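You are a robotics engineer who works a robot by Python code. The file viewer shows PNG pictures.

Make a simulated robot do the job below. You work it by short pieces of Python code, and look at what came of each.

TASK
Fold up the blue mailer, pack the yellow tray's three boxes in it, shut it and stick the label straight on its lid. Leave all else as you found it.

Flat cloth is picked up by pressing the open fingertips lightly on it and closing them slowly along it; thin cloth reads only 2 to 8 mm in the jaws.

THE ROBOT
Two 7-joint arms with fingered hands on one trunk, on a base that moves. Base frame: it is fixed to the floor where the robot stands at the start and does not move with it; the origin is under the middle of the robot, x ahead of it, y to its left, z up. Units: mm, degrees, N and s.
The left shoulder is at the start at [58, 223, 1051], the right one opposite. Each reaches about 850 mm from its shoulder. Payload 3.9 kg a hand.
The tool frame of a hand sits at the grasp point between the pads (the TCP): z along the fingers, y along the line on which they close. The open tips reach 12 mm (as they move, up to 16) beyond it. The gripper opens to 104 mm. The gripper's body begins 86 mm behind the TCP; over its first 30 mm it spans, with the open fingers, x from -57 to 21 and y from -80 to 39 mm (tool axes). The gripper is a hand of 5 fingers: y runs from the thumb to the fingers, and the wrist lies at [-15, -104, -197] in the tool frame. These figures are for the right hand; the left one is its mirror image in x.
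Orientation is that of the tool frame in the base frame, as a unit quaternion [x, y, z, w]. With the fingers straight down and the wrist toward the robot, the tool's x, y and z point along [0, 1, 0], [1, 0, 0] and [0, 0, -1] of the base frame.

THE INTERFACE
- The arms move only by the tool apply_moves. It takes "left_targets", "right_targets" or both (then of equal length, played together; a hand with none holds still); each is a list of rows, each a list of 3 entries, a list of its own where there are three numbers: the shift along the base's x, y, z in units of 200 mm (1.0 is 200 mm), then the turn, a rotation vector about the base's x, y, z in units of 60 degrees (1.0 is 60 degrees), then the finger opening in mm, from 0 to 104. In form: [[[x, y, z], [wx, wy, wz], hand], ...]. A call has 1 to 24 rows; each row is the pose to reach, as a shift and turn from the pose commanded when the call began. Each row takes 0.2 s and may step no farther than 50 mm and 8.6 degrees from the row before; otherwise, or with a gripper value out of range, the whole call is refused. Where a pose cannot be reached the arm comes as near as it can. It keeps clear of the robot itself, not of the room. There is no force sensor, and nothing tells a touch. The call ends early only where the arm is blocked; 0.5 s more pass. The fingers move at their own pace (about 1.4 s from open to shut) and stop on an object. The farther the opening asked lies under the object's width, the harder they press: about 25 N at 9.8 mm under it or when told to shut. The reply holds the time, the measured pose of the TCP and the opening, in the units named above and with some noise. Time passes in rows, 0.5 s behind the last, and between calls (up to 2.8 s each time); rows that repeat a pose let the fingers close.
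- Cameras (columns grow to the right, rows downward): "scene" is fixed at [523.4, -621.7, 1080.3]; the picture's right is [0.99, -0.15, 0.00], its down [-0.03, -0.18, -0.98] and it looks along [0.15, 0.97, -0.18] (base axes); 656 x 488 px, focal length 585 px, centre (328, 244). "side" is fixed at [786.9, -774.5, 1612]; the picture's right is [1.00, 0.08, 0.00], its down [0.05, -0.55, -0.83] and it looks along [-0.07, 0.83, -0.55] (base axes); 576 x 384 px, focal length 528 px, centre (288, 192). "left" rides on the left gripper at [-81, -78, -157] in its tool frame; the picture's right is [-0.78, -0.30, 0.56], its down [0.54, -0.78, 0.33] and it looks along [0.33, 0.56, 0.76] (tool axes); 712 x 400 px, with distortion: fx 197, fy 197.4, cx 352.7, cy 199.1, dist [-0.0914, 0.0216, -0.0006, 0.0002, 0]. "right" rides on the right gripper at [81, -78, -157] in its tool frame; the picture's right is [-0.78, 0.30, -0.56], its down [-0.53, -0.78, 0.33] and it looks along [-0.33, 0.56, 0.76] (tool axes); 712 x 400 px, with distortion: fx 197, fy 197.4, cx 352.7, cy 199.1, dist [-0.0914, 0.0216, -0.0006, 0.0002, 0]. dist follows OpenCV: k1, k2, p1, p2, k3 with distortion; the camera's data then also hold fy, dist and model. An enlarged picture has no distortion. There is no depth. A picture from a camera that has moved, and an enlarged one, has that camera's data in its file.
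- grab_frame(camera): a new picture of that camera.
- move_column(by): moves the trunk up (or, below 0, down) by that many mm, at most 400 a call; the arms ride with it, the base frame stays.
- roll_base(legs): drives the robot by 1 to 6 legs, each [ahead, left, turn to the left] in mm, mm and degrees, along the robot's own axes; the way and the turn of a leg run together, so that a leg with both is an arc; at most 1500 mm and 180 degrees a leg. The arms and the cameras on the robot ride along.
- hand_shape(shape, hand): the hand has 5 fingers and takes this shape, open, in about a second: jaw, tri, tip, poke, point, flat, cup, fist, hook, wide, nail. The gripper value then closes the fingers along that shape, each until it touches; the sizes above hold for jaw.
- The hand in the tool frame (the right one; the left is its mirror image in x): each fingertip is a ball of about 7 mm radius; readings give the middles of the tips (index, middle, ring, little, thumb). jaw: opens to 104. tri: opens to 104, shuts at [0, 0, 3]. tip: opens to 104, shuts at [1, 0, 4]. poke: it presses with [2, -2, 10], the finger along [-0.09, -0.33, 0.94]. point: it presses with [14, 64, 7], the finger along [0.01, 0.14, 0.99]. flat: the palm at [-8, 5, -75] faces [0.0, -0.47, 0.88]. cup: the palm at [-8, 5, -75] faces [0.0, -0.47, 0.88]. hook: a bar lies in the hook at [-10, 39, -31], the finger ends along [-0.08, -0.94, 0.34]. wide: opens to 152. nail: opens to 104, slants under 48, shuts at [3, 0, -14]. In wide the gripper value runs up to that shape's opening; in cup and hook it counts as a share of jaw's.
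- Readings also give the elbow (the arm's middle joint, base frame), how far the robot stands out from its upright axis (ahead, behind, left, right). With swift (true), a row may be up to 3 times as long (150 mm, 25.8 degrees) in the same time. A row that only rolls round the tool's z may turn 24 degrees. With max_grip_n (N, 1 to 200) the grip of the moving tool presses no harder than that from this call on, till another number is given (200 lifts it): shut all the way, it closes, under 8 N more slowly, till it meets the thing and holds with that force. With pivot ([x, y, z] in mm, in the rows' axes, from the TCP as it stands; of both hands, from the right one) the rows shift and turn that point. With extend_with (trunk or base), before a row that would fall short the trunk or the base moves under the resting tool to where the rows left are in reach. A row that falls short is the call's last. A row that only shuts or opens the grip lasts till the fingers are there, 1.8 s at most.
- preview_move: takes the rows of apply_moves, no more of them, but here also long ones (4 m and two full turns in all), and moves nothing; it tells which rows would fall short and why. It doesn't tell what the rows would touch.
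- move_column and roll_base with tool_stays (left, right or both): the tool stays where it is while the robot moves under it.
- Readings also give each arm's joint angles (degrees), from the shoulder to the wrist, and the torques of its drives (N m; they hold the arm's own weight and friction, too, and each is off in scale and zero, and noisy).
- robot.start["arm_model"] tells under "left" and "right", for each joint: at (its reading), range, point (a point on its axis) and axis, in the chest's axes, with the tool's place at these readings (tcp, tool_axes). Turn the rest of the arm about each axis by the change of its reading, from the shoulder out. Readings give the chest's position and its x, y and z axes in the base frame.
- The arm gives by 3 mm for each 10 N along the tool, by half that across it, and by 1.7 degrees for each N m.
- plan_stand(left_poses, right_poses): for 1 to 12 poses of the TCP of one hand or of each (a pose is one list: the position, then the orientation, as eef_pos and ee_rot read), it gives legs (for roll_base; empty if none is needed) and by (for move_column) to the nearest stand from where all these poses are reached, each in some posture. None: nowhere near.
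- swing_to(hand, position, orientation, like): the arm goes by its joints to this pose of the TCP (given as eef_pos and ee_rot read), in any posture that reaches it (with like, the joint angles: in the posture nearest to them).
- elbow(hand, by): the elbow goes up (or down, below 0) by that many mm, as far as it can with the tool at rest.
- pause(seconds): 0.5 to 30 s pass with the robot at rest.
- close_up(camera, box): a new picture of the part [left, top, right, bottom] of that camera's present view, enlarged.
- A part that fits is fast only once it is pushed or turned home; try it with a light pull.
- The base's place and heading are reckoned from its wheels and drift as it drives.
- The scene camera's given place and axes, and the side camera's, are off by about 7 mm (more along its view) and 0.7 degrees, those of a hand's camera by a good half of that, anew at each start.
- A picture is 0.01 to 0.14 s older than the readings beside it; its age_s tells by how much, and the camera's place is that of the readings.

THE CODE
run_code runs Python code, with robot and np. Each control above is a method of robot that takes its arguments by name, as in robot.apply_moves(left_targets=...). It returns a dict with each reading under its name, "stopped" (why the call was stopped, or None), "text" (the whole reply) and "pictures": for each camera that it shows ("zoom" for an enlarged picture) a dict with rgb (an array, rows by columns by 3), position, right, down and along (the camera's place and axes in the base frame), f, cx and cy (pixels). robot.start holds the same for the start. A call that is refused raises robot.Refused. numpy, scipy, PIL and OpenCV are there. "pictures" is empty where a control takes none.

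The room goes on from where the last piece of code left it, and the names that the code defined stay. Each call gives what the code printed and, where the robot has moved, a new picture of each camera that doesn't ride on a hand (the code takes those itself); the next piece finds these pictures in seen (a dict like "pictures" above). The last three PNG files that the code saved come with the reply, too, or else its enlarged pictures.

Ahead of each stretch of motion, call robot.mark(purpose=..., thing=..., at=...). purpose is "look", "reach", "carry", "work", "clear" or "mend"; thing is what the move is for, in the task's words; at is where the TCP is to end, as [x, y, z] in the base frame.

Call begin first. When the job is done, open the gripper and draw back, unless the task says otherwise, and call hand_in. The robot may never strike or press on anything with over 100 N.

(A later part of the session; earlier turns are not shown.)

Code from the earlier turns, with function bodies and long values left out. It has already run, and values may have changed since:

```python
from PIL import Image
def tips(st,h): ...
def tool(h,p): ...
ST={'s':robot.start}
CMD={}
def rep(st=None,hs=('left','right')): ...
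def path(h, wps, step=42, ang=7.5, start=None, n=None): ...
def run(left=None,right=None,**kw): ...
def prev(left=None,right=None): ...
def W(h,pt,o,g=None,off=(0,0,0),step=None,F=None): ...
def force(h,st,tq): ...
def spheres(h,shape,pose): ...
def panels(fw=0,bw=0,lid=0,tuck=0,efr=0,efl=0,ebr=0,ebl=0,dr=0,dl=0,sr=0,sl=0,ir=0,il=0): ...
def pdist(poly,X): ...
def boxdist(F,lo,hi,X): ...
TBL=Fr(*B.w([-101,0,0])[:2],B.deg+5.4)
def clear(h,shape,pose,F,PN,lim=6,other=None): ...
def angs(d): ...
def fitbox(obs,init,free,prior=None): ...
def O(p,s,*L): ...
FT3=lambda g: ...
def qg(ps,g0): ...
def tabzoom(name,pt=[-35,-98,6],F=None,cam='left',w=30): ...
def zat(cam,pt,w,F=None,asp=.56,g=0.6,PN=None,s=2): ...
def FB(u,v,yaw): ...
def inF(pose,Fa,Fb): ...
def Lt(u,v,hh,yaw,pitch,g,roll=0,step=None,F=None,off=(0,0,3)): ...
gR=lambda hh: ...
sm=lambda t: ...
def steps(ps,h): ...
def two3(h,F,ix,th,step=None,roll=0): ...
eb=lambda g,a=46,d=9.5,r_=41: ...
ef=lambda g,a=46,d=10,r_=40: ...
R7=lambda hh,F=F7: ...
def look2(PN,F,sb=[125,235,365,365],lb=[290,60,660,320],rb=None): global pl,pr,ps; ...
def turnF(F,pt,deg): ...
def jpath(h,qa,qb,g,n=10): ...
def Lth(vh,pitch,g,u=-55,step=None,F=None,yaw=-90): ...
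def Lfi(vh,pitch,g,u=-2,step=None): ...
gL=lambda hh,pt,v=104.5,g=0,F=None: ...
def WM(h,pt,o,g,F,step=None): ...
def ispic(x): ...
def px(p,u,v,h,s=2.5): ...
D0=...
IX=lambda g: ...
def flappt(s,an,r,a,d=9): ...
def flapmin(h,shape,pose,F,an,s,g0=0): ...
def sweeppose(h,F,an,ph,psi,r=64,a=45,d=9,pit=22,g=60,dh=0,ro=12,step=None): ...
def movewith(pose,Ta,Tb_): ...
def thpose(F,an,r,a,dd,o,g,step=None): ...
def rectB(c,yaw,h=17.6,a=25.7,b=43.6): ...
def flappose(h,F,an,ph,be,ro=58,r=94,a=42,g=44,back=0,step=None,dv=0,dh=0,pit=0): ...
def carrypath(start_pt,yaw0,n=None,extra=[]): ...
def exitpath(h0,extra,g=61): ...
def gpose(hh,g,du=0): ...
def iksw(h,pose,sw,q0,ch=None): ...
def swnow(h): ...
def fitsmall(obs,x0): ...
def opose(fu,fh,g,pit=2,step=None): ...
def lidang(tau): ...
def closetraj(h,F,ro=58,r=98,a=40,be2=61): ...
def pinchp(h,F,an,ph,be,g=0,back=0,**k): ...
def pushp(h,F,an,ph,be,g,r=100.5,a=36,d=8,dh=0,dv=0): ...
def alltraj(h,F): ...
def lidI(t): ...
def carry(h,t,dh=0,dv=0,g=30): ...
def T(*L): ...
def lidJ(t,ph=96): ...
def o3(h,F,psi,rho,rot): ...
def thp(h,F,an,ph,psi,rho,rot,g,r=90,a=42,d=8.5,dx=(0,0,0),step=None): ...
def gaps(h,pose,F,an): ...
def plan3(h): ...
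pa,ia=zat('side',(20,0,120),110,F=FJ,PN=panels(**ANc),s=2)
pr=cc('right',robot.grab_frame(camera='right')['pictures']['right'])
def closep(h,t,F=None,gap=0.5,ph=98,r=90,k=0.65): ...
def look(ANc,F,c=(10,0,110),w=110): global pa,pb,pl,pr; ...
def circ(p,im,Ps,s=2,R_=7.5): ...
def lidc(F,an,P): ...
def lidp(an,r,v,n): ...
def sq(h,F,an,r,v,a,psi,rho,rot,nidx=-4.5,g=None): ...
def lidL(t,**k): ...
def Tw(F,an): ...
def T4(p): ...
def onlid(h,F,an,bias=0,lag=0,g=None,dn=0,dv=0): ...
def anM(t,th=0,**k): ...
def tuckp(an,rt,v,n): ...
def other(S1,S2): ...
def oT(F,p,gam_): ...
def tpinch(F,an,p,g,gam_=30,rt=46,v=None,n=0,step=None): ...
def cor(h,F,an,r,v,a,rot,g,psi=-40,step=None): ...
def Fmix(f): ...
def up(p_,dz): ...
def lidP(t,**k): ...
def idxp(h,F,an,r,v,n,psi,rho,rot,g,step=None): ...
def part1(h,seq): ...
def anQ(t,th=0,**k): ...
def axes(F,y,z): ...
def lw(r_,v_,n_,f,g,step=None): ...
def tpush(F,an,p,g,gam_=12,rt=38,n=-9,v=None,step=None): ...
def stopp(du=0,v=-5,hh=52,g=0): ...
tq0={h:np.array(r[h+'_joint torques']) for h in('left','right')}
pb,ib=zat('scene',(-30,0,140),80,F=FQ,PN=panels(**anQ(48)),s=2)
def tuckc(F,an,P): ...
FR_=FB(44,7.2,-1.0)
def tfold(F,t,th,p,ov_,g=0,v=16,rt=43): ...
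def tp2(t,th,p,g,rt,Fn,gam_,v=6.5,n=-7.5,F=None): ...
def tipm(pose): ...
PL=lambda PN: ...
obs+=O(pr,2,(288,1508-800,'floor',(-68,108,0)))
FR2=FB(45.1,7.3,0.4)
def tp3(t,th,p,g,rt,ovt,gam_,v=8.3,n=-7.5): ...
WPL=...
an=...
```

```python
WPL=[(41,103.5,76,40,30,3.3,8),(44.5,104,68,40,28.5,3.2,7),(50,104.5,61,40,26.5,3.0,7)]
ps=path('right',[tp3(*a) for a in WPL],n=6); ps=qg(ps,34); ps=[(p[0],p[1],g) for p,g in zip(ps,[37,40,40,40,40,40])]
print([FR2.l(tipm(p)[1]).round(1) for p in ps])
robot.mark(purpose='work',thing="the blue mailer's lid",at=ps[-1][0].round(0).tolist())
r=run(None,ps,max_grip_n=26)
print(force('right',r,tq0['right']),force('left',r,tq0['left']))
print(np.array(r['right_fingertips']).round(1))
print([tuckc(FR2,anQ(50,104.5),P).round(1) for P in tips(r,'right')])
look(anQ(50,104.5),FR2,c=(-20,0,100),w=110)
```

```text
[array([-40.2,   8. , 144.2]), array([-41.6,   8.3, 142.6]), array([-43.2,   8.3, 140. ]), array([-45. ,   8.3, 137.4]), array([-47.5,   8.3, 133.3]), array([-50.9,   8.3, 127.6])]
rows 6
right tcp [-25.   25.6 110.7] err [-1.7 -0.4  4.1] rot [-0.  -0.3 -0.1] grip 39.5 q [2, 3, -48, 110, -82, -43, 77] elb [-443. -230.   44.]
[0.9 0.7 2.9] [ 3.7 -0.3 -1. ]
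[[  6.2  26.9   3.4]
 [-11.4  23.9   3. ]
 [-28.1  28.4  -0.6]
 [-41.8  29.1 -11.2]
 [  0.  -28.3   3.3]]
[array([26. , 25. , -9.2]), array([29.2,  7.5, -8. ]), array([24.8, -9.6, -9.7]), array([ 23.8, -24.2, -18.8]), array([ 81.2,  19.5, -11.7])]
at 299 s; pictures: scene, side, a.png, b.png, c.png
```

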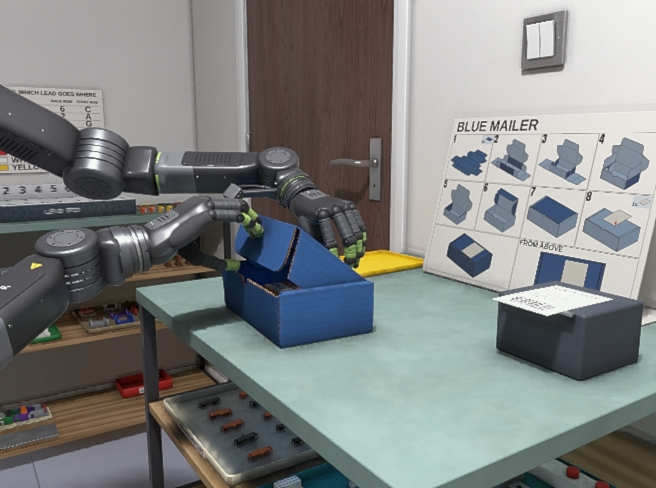

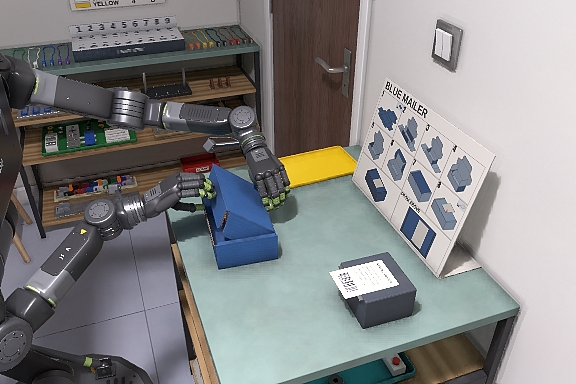

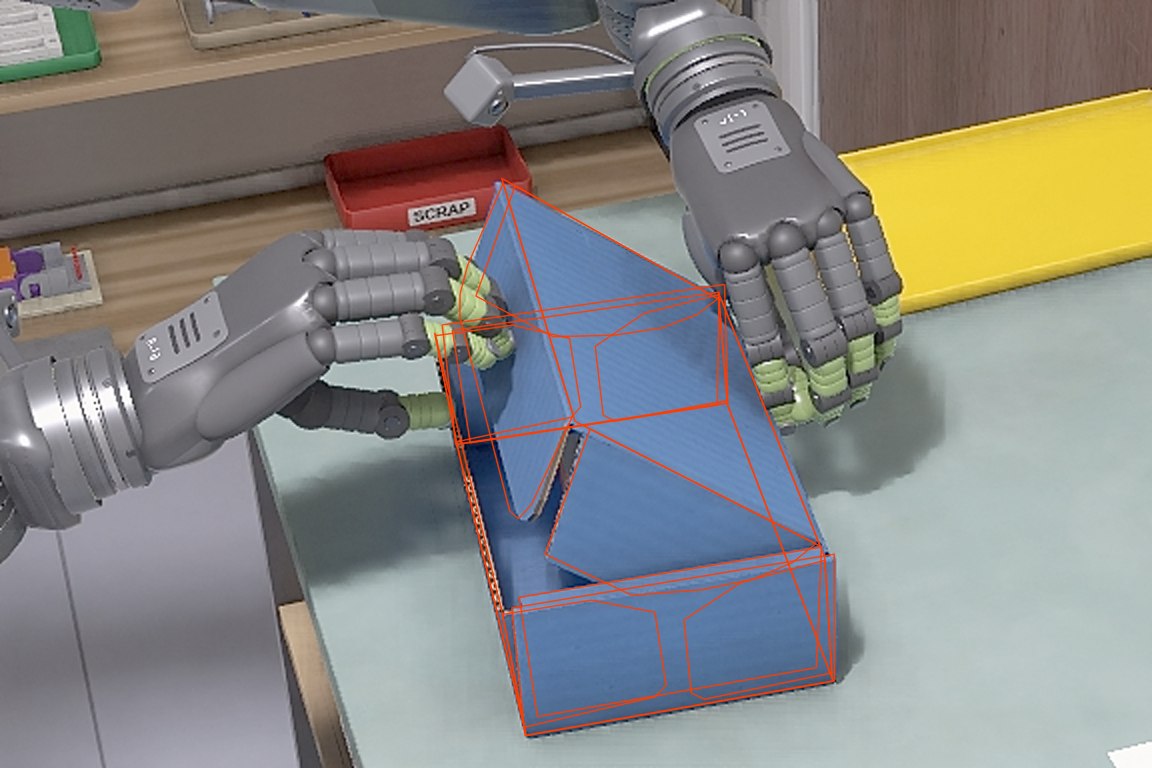

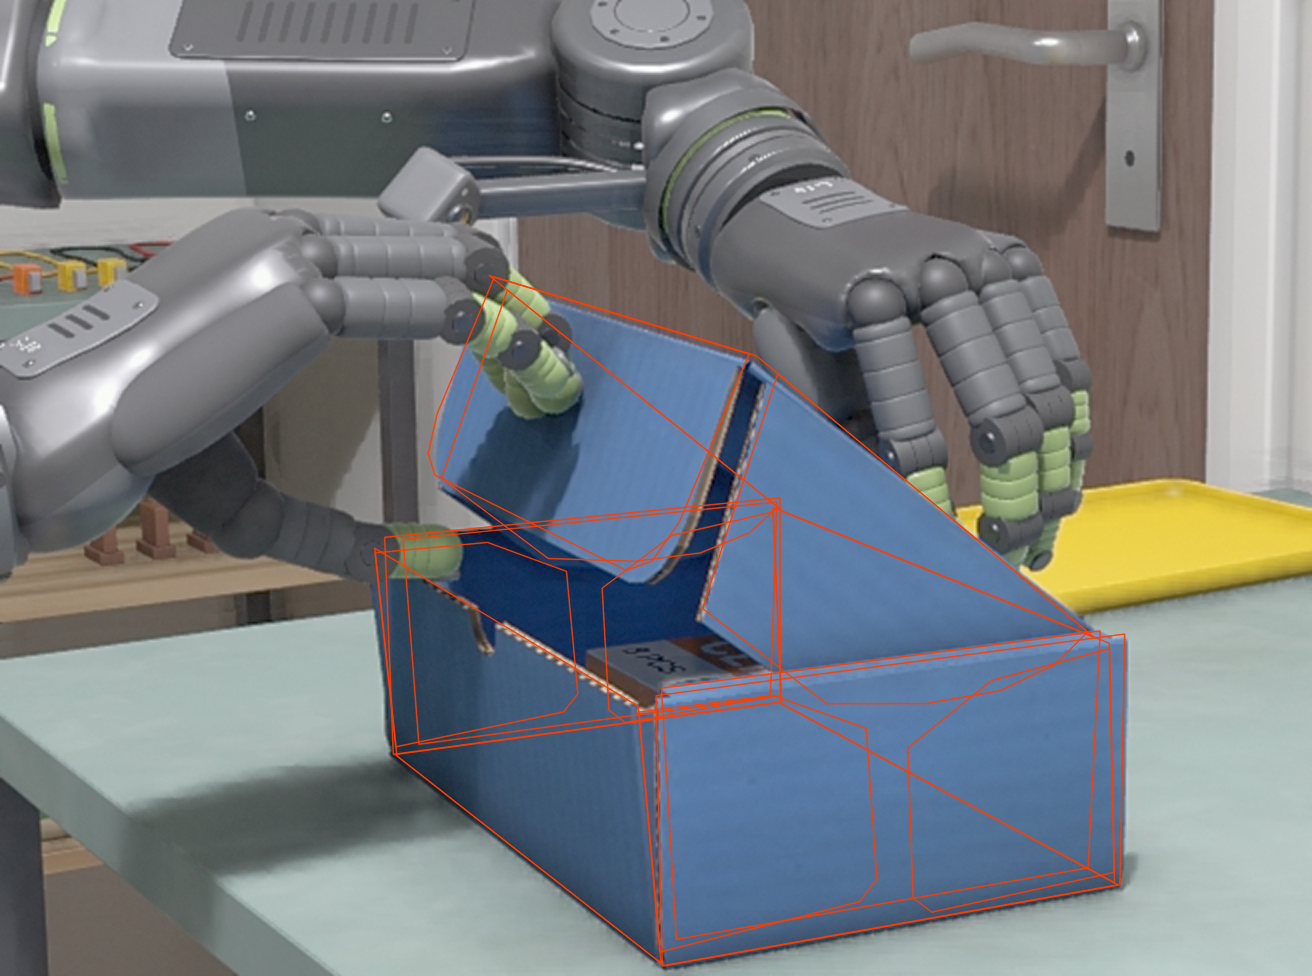

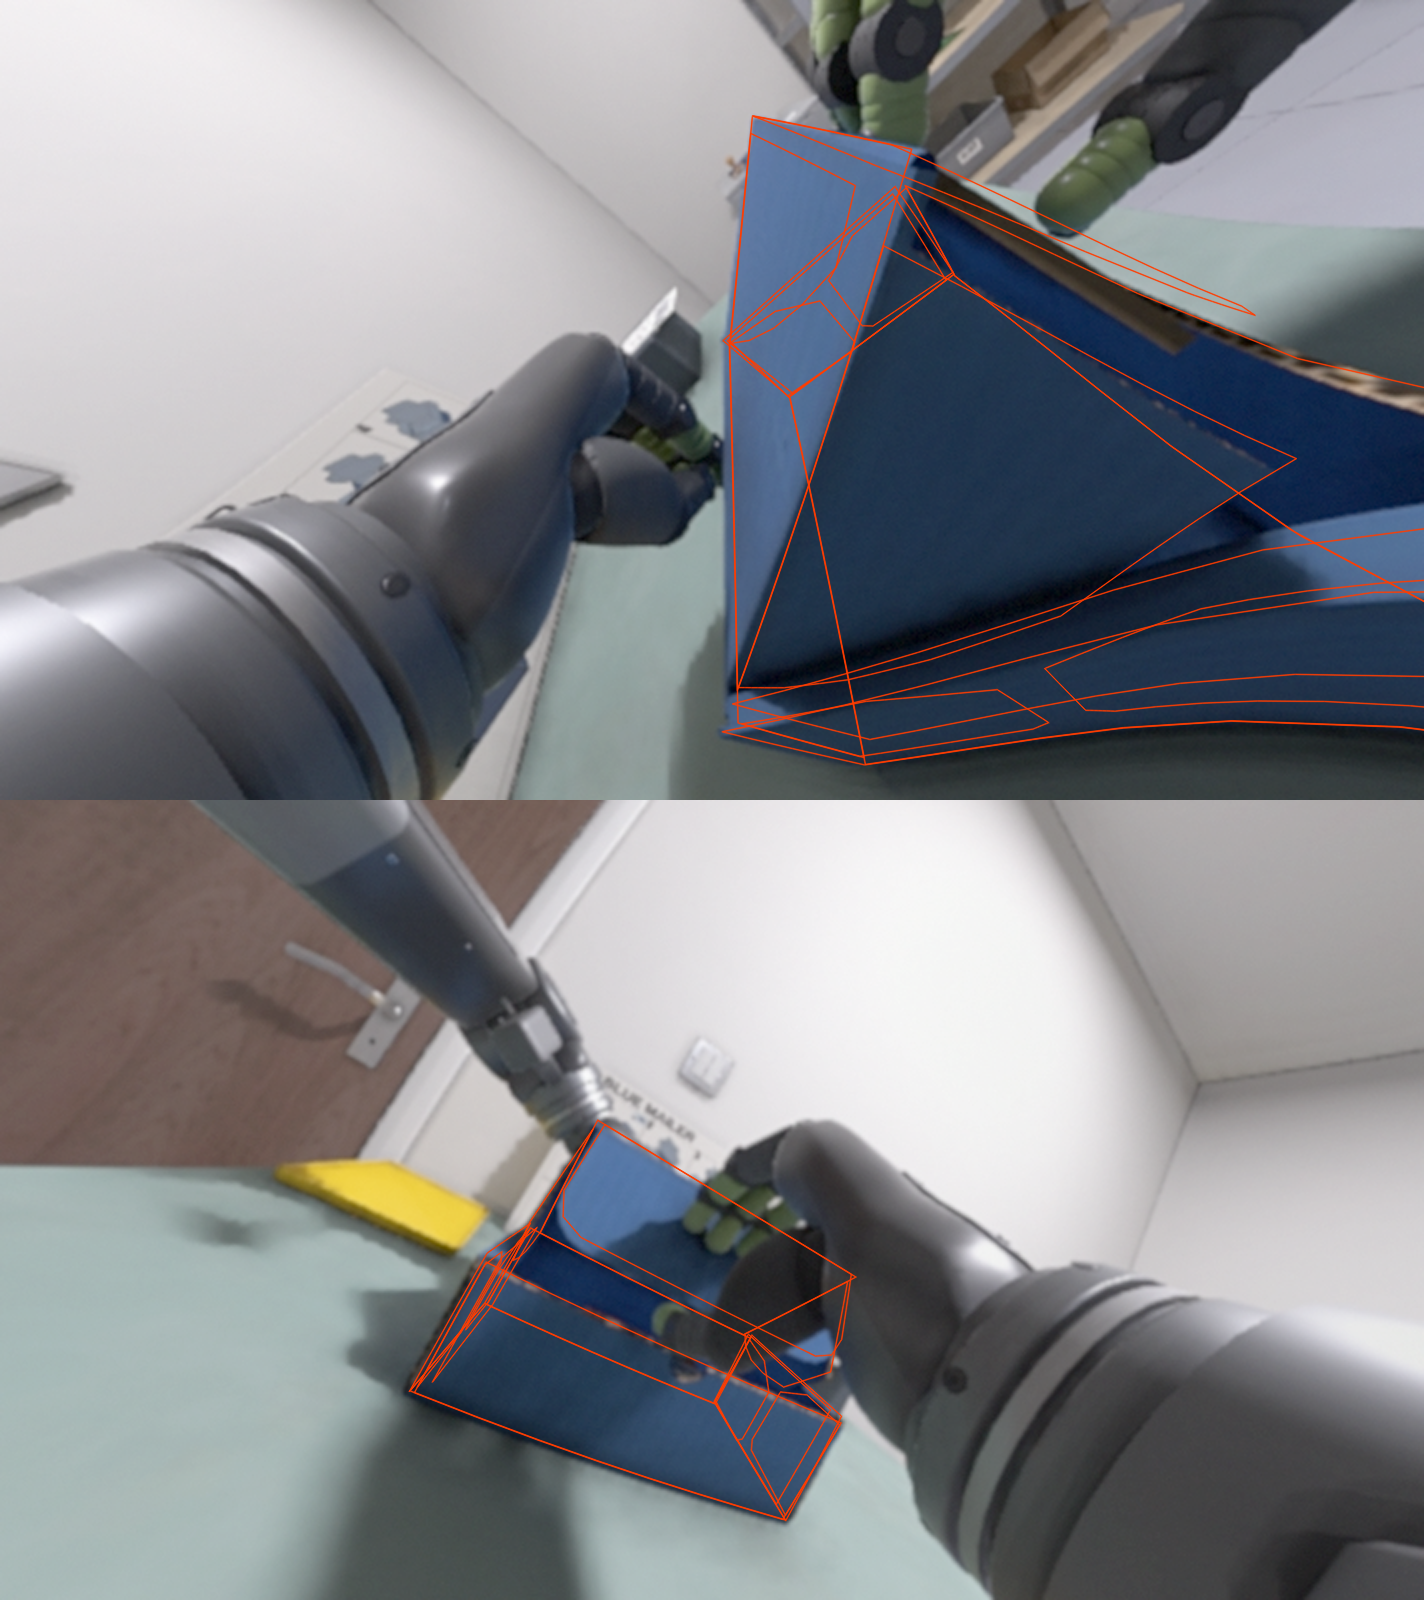

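```python
print([FR2.l(P).round(1) for P in tips(ST['s'],'right')])
for pe in(56,58,61):
  WPL=[(55,104.5,pe-1,44,25.8,3.0,7),(61,104.5,pe,44,25.3,3.0,7),(68,104.5,pe+2,44,24.7,3.0,7)]
  ps=path('right',[tp3(*a) for a in WPL],n=7); out=[]
  for p in ps:
    w0=(p[0]+FR2.R@[-1.7,0,4.1],p[1],p[2]); S=spheres('right','jaw',w0); X=FR2.l(S['thumb'][:,:3]); PN=panels(**anQ(60,105))
    out.append((round(float((pdist(PN['front'],X)-S['thumb'][:,3]-1.5).min()),1),round(float(min((boxdist(TBL,(0,-360,-25),(600,300,0),x[:,:3])-x[:,3]).min() for x in S.values())))))
  print(pe,out, FR2.l(tipm(ps[-1])[1]).round(1))
```

```text
[array([-54.6,  25. , 133. ]), array([-55. ,   7.5, 129.6]), array([-54.6,  -9.6, 134.3]), array([-62.4, -24.2, 139.1]), array([-80.7,  19.5,  84.3])]
56 [(11.0, 77), (11.5, 74), (12.4, 71), (13.9, 67), (16.2, 57), (18.5, 48), (20.1, 39)] [-64.    8.3  90.8]
58 [(10.4, 75), (10.5, 72), (11.7, 67), (13.2, 61), (15.5, 53), (17.2, 45), (18.5, 38)] [-64.    8.3  90.8]
61 [(8.3, 72), (8.7, 66), (10.2, 60), (12.2, 54), (13.7, 48), (15.0, 42), (16.0, 36)] [-64.    8.3  90.7]
at 299 s; pictures: none, as the robot has not moved
```

```python
WPL=[(55,104.5,60,40,25.8,3.0,7),(61,104.5,60.5,40,25.5,3.0,7),(68,104.5,62,40,25,3.0,7)]
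ps=path('right',[tp3(*a) for a in WPL],n=6)
robot.mark(purpose='work',thing="the blue mailer's lid",at=ps[-1][0].round(0).tolist())
r=run(None,ps,max_grip_n=26)
print(force('right',r,tq0['right']),force('left',r,tq0['left']))
print(np.array(r['right_fingertips']).round(1))
print([FR2.l(P).round(1) for P in tips(r,'right')])
look(anQ(68,106),FR2,c=(-20,0,80),w=110)
```

```text
rows 6
right tcp [-38.8  25.3  70.8] err [-2.7 -0.6  1.7] rot [ 0.  -0.1 -0.3] grip 39.7 q [2, 8, -53, 105, -89, -48, 90] elb [-441. -253.   45.]
[5.  2.  0.9] [ 3.  -0.3 -0.4]
[[  6.2  26.9   3.4]
 [-11.4  27.9   3.5]
 [-28.1  28.4  -0.6]
 [-41.8  29.1 -11.2]
 [  0.  -28.3   3.3]]
[array([-68.7,  24.7,  93.3]), array([-66.8,   7.1,  93.2]), array([-68.8,  -9.9,  94.6]), array([-76.8, -24.5,  99.3]), array([-94.1,  19.3,  44.3])]
at 300 s; pictures: scene, side, a.png, b.png, c.png
```

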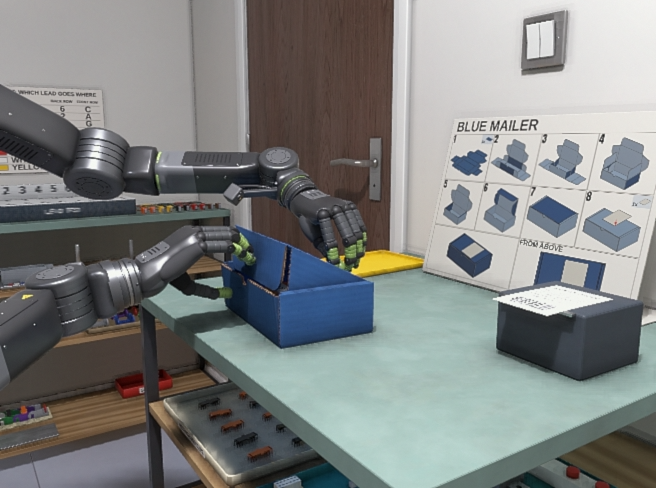

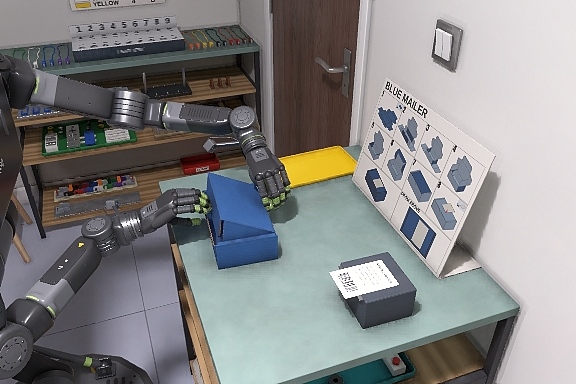

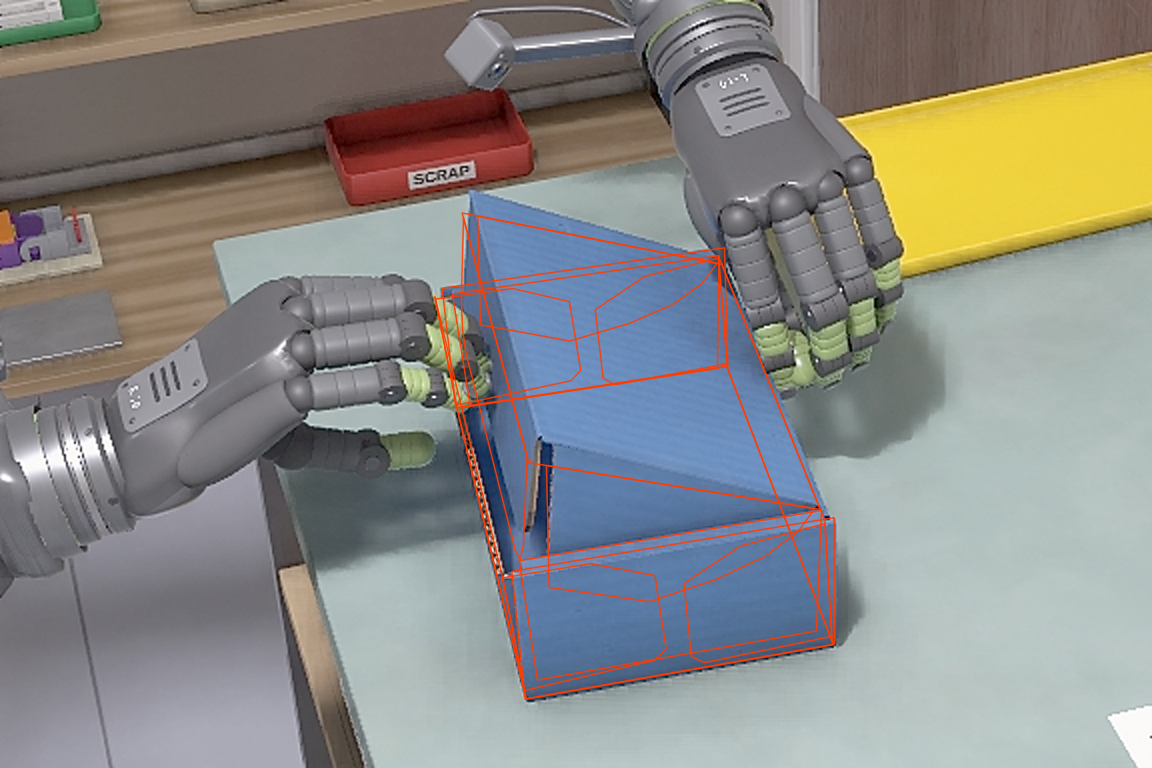

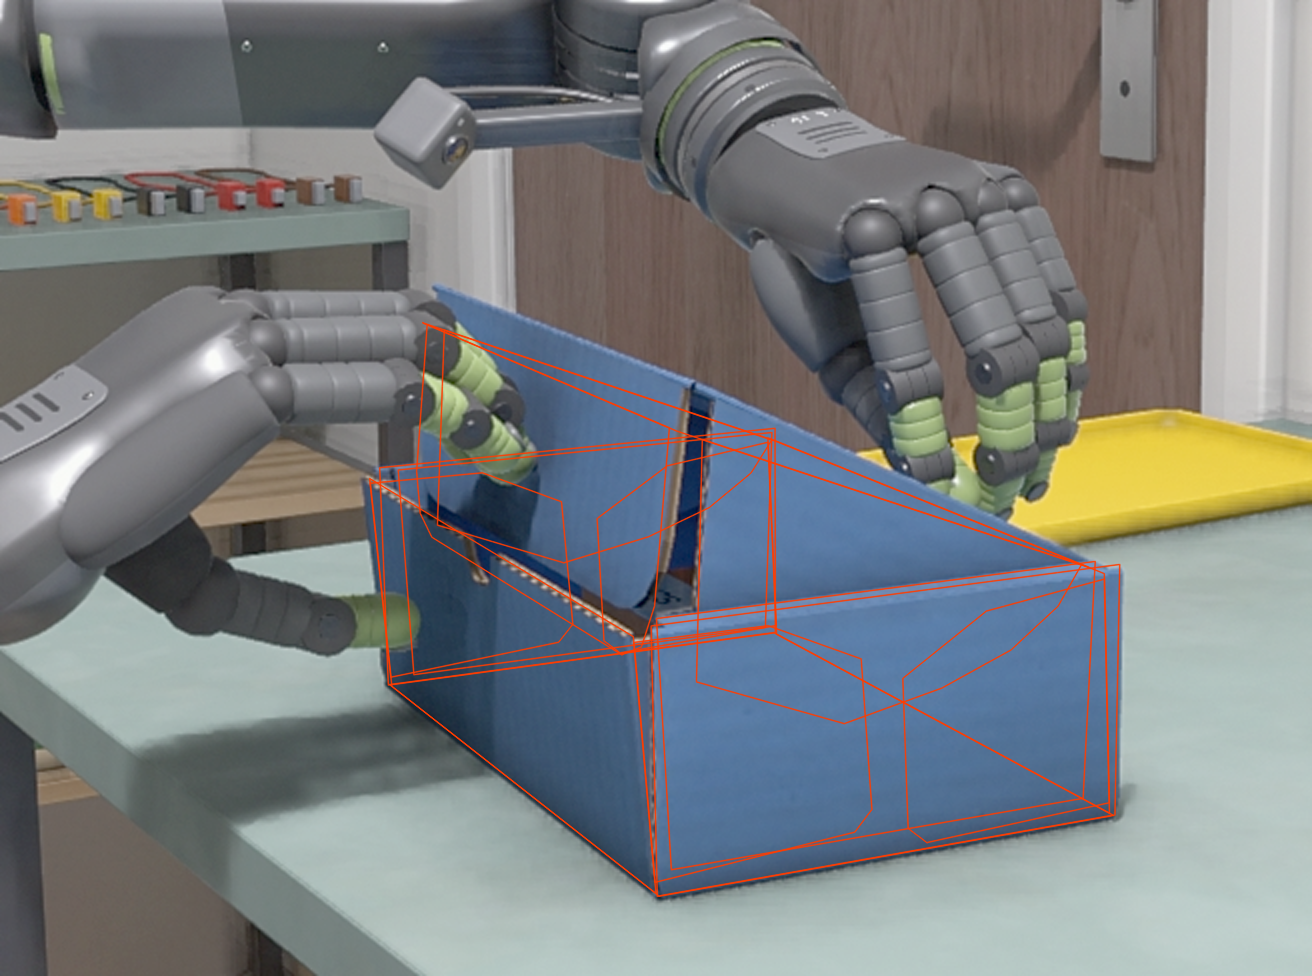

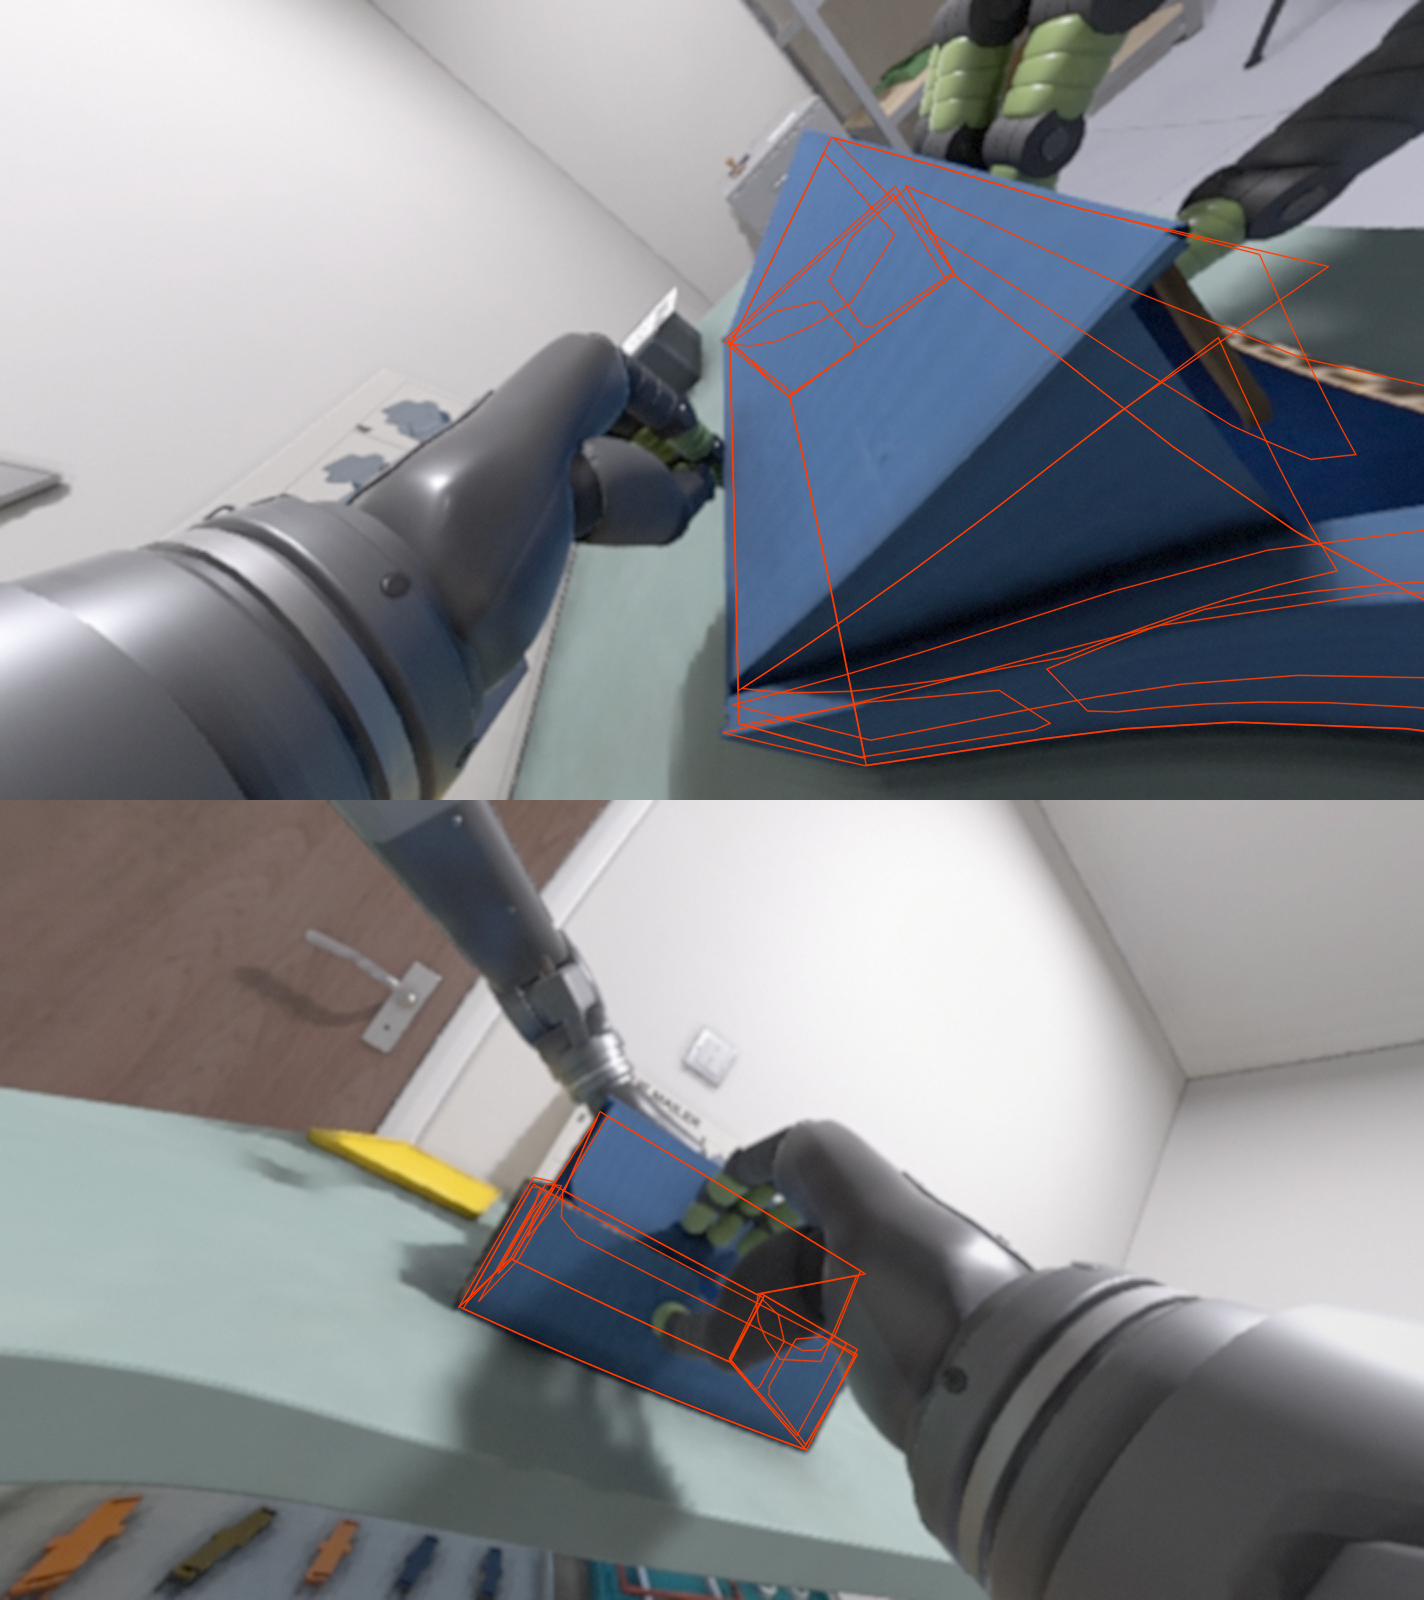

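```python
obs=O(pb,2,(696,381,'lid',(264.5,-97.5,0)),(433,286,'lid',(264.5,97.5,0)),(632,608,'tuck',(327,-75,0)),(1120,566,'outr',(68,-177.5,0)),(1116,816,'outr',(67.5,-107.5,0)),(657,896,'outr',(-67.5,-107.5,0)),(386,684,'floor',(-68,108,0)))
obs+=O(pa,2,(527,700,'outr',(-67.5,-107.5,0)),(835,646,'outr',(67.5,-107.5,0)),(472,190,'lid',(264.5,97.5,0)),(541,436,'lid',(264.5,-97.5,0)))
d=fitbox(obs,{**D0,'u':45.1,'v':7.3,'yaw':0.4,**anQ(63,106)},['u','v','yaw','lid','tuck'])
an=angs(d); F_=FB(d['u'],d['v'],d['yaw'])
print('tip',tuckp(an,62.5,0,-1.5),[tuckc(F_,an,P).round(1) for P in tips(ST['s'],'right')])
p1,i1=zat('scene',(-62,-60,85),42,F=F_,PN={k:v for k,v in panels(**an).items() if k in('tuck','front','lid')},s=2); Image.fromarray(i1).save('a.png')
p2,i2=zat('side',(-62,-50,85),48,F=F_,PN={k:v for k,v in panels(**an).items() if k in('tuck','front','lid')},s=2); Image.fromarray(i2).save('b.png')
```

```text
{'u': 45.3, 'v': 7.8, 'yaw': 0.5, 'lid': 60.8, 'tuck': 110.9} res [0.3 1.5 1.2 0.7 0.4 0.6 1.3 0.7 0.6 0.9 0.5]
tip [-59.5   0.   65.9] [array([ 36.2,  24.3, -13.7]), array([ 36.1,   6.8, -11.8]), array([ 35. , -10.3, -14. ]), array([ 31.1, -24.9, -22.4]), array([ 87.7,  18.9, -33.9])]
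at 300 s; pictures: a.png, b.png
```

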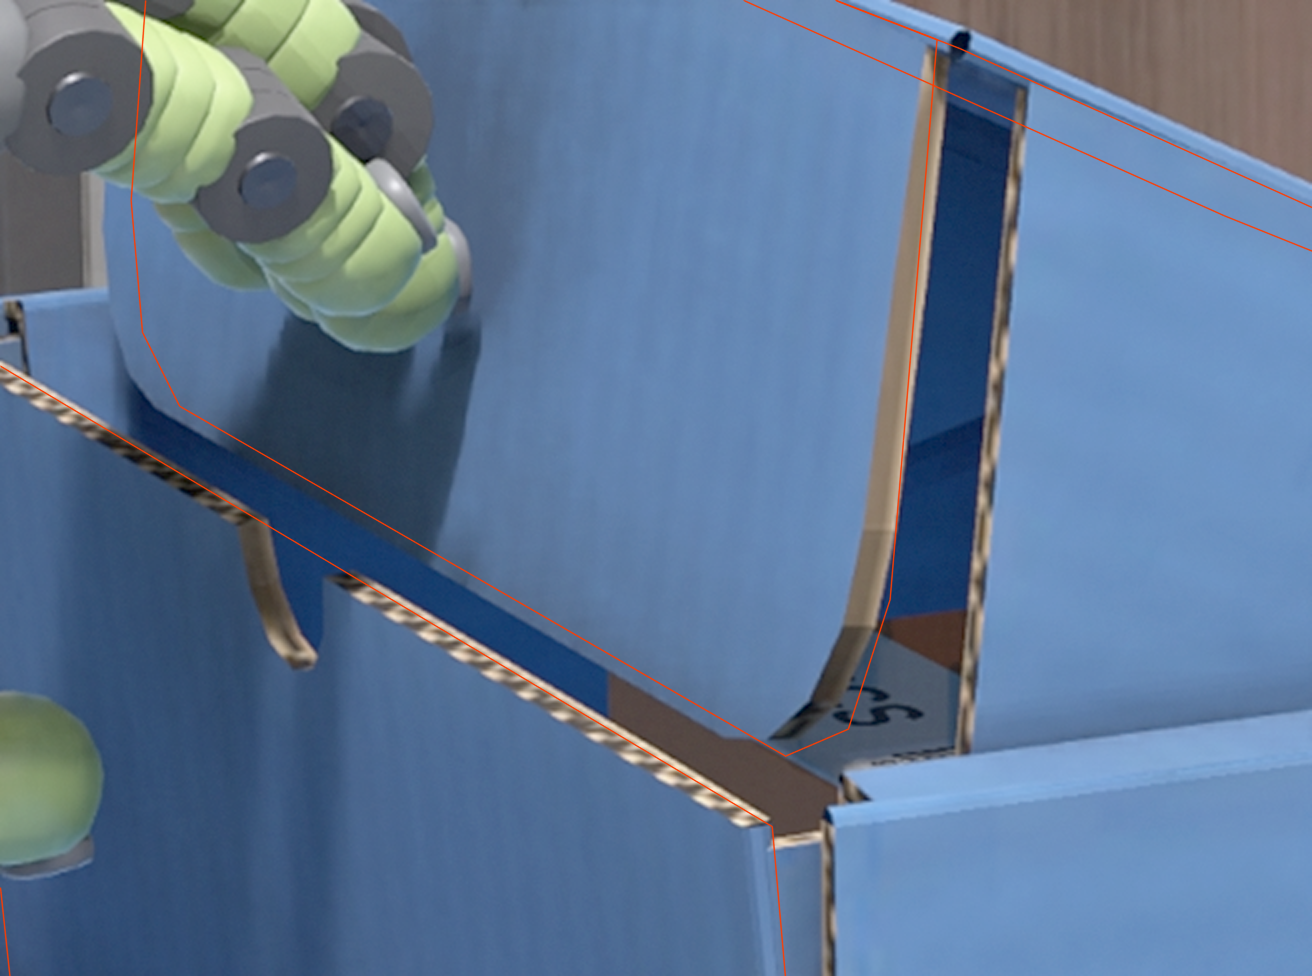

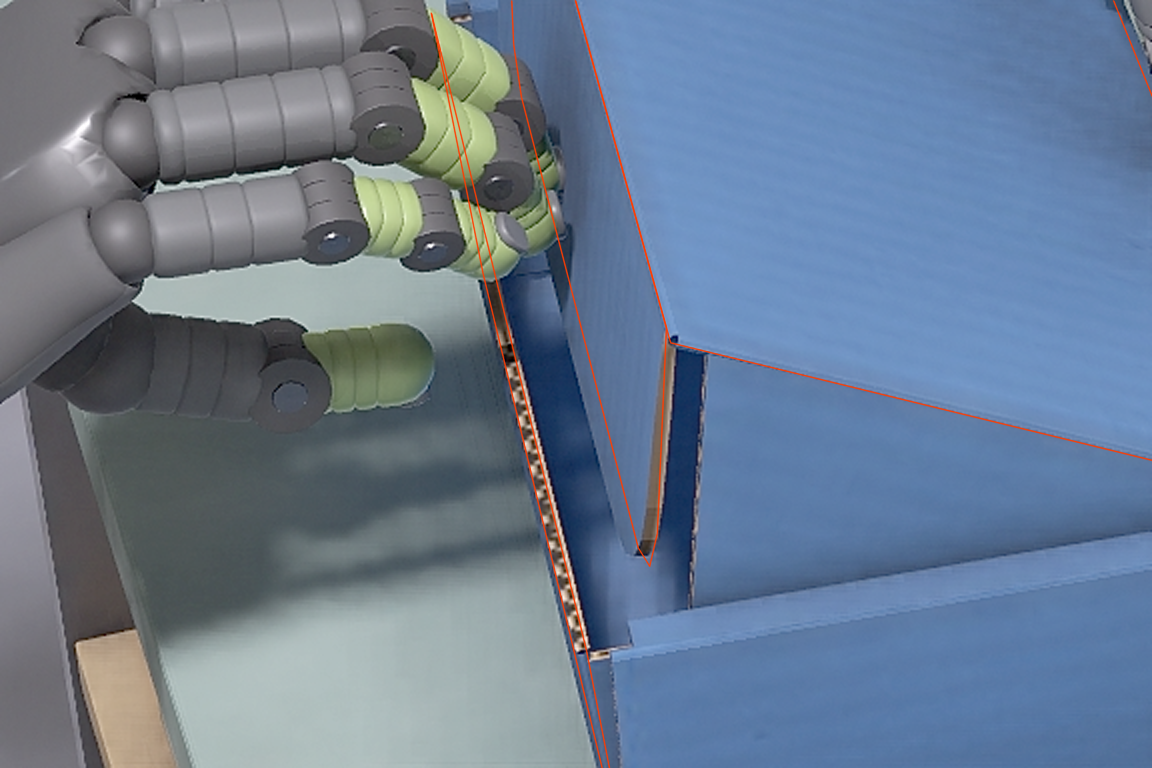

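```python
FR2=F_
R0=CMD['right']; ps=[(R0[0]+FR2.R@[du,0,dh],R0[1],40.) for du,dh in((-2.4,-3.5),(-4.2,-7.5),(-5.4,-11.5))]
robot.mark(purpose='work',thing="the blue mailer's lid",at=ps[-1][0].round(0).tolist())
r=run(None,ps,max_grip_n=26)
print(force('right',r,tq0['right']),force('left',r,tq0['left']))
print([FR2.l(P).round(1) for P in tips(r,'right')])
an=anQ(68,105)
p1,i1=zat('scene',(-40,-40,85),70,F=FR2,PN={k:v for k,v in panels(**an).items() if k in('tuck','front','lid')},s=2); Image.fromarray(i1).save('a.png')
p2,i2=zat('side',(-40,-20,85),75,F=FR2,PN={k:v for k,v in panels(**an).items() if k in('tuck','front','lid')},s=2); Image.fromarray(i2).save('b.png')
```

```text
rows 3
right tcp [-42.2  25.6  58.7] err [-0.6 -0.3  1.1] rot [-0.   0.1 -0.2] grip 39.5 q [2, 8, -54, 103, -91, -49, 92] elb [-444. -251.   46.]
[4.8 2.4 0. ] [ 2.5 -0.2 -0.2]
[array([-72.2,  24.7,  81.2]), array([-69.9,   6.4,  80.8]), array([-72.3,  -9.9,  82.4]), array([-80.3, -24.5,  87.2]), array([-97.8,  19.3,  32.2])]
at 301 s; pictures: scene, side, a.png, b.png
```

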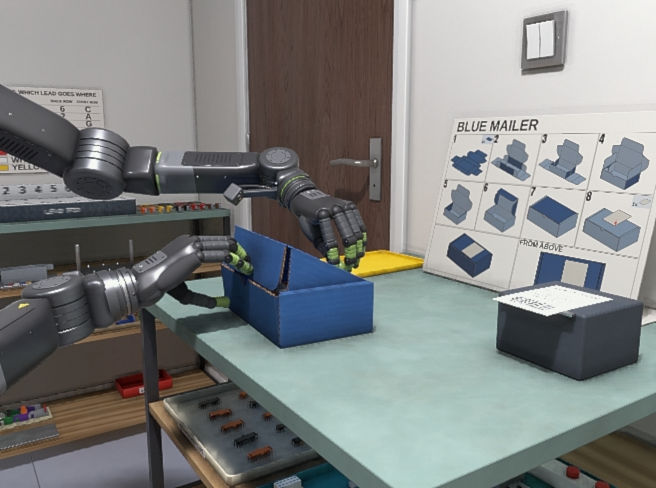

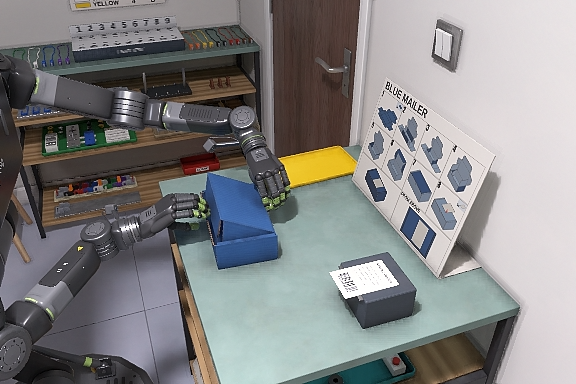

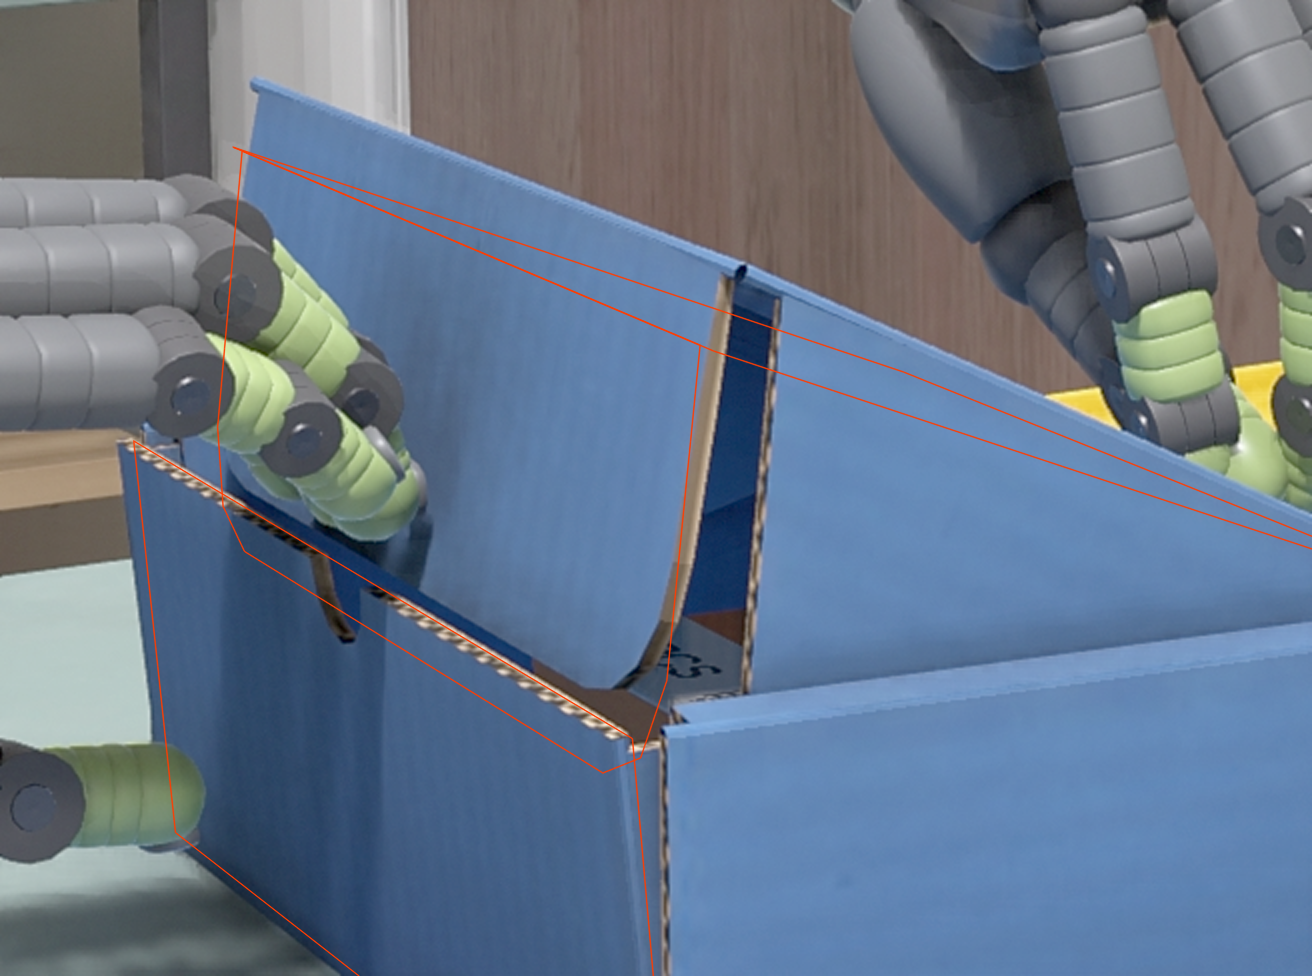

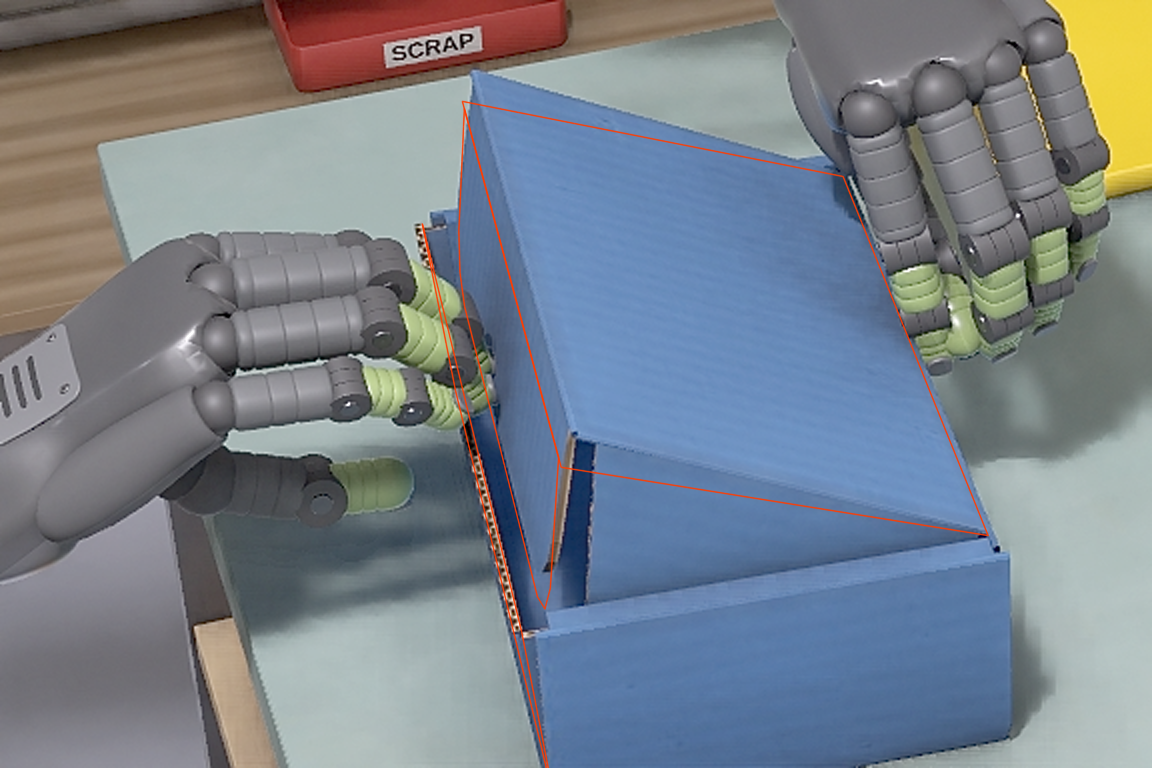

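```python
L0=CMD['left']; ixn=L0[0]+L0[1]@tool('left',IX(0)); print('cmd index',FR2.l(ixn),'meas',[FR2.l(P).round(1) for P in tips(ST['s'],'left')])
i0=FR2.l(ixn)
def lpos(u,h,v=None,R=None):
    R=L0[1] if R is None else R
    return (FR2.w([u,i0[1] if v is None else v,h])-R@tool('left',IX(0)),R,0.)
pts=[(i0[0]-0.4,68),(i0[0]-2.2,72.5),(63,75),(56,77),(48,78.7),(40,80)]
pl_=[lpos(*p) for p in pts]
prev(pl_,None)
print(clear('left','wide',pl_[-1],FR2,panels(**anQ(70,105)),lim=12,other=spheres('right','jaw',CMD['right']+(40,))))
```

```text
cmd index [70.  -4.6 63. ] meas [array([72.2,  4.2, 62.7]), array([90.1,  1.3, 64.6]), array([104.3,   3.8,  70.8]), array([116.9,  10.1,  83.6]), array([80.2,  2.5, 67.8])]
rows 6 every row is in reach
left fingertips at the last pose, as now bent (base frame): [[630.0, 224.0, 898.0], [648.0, 227.0, 900.0], [660.0, 235.0, 906.0], [672.0, 245.0, 919.0], [638.0, 225.0, 904.0]]
['index-lid:-7', 'middle-back:6', 'middle-lid:1', 'ring-back:11', 'ring-lid:11', 'thumb-back:11', 'thumb-lid:-9']
at 301 s; pictures: scene, side
```

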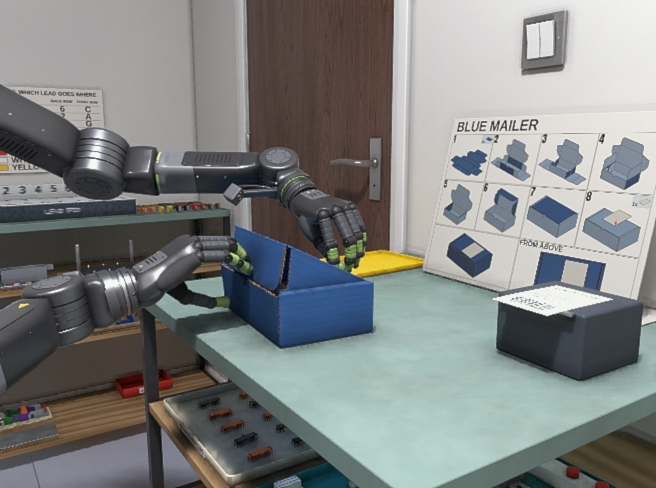

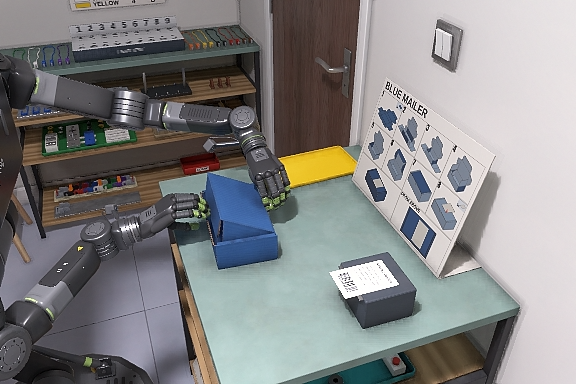

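```python
pts=[(69.3,68),(67.3,72.5),(63,75),(56,77),(48,78.7),(41,80)]
pl_=[lpos(*p) for p in pts]
robot.mark(purpose='work',thing="the blue mailer's lid",at=pl_[-1][0].round(0).tolist())
r=run(pl_,None)
rep(hs=['right'])
print(force('right',r,tq0['right']),force('left',r,tq0['left']))
print([FR2.l(P).round(1) for P in tips(r,'left')]); print([FR2.l(P).round(1) for P in tips(r,'right')])
an=anQ(72,108)
look(an,FR2,c=(-10,0,70),w=95)
```

```text
rows 6
left tcp [95.3 15.2 83.1] err [3.7 3.  2.2] rot [-0.2 -0.2  0.3] grip 0.0 q [58, 24, -56, 66, 108, -55, -73] elb [-190.  339.  212.]
right tcp [-43.1  25.1  59.4] err [-1.6 -0.8  1.8] rot [-0.   0.1 -0.2] grip 41.5 q [2, 8, -54, 103, -91, -49, 92] elb [-442. -256.   47.]
[ 1.4  2.5 -0.4] [ 5.9 -0.8  1.1]
[array([44.7,  5.5, 80.5]), array([62.7,  2.7, 82.4]), array([76.9,  5.2, 88.7]), array([ 89.4,  11.5, 101.5]), array([52.8,  3.8, 85.6])]
[array([-73.1,  24.2,  81.9]), array([-70.7,   7.3,  81.6]), array([-73.2, -10.3,  83.1]), array([-81.1, -25. ,  87.9]), array([-99.5,  18.4,  32.3])]
at 303 s; pictures: scene, side, a.png, b.png, c.png
```

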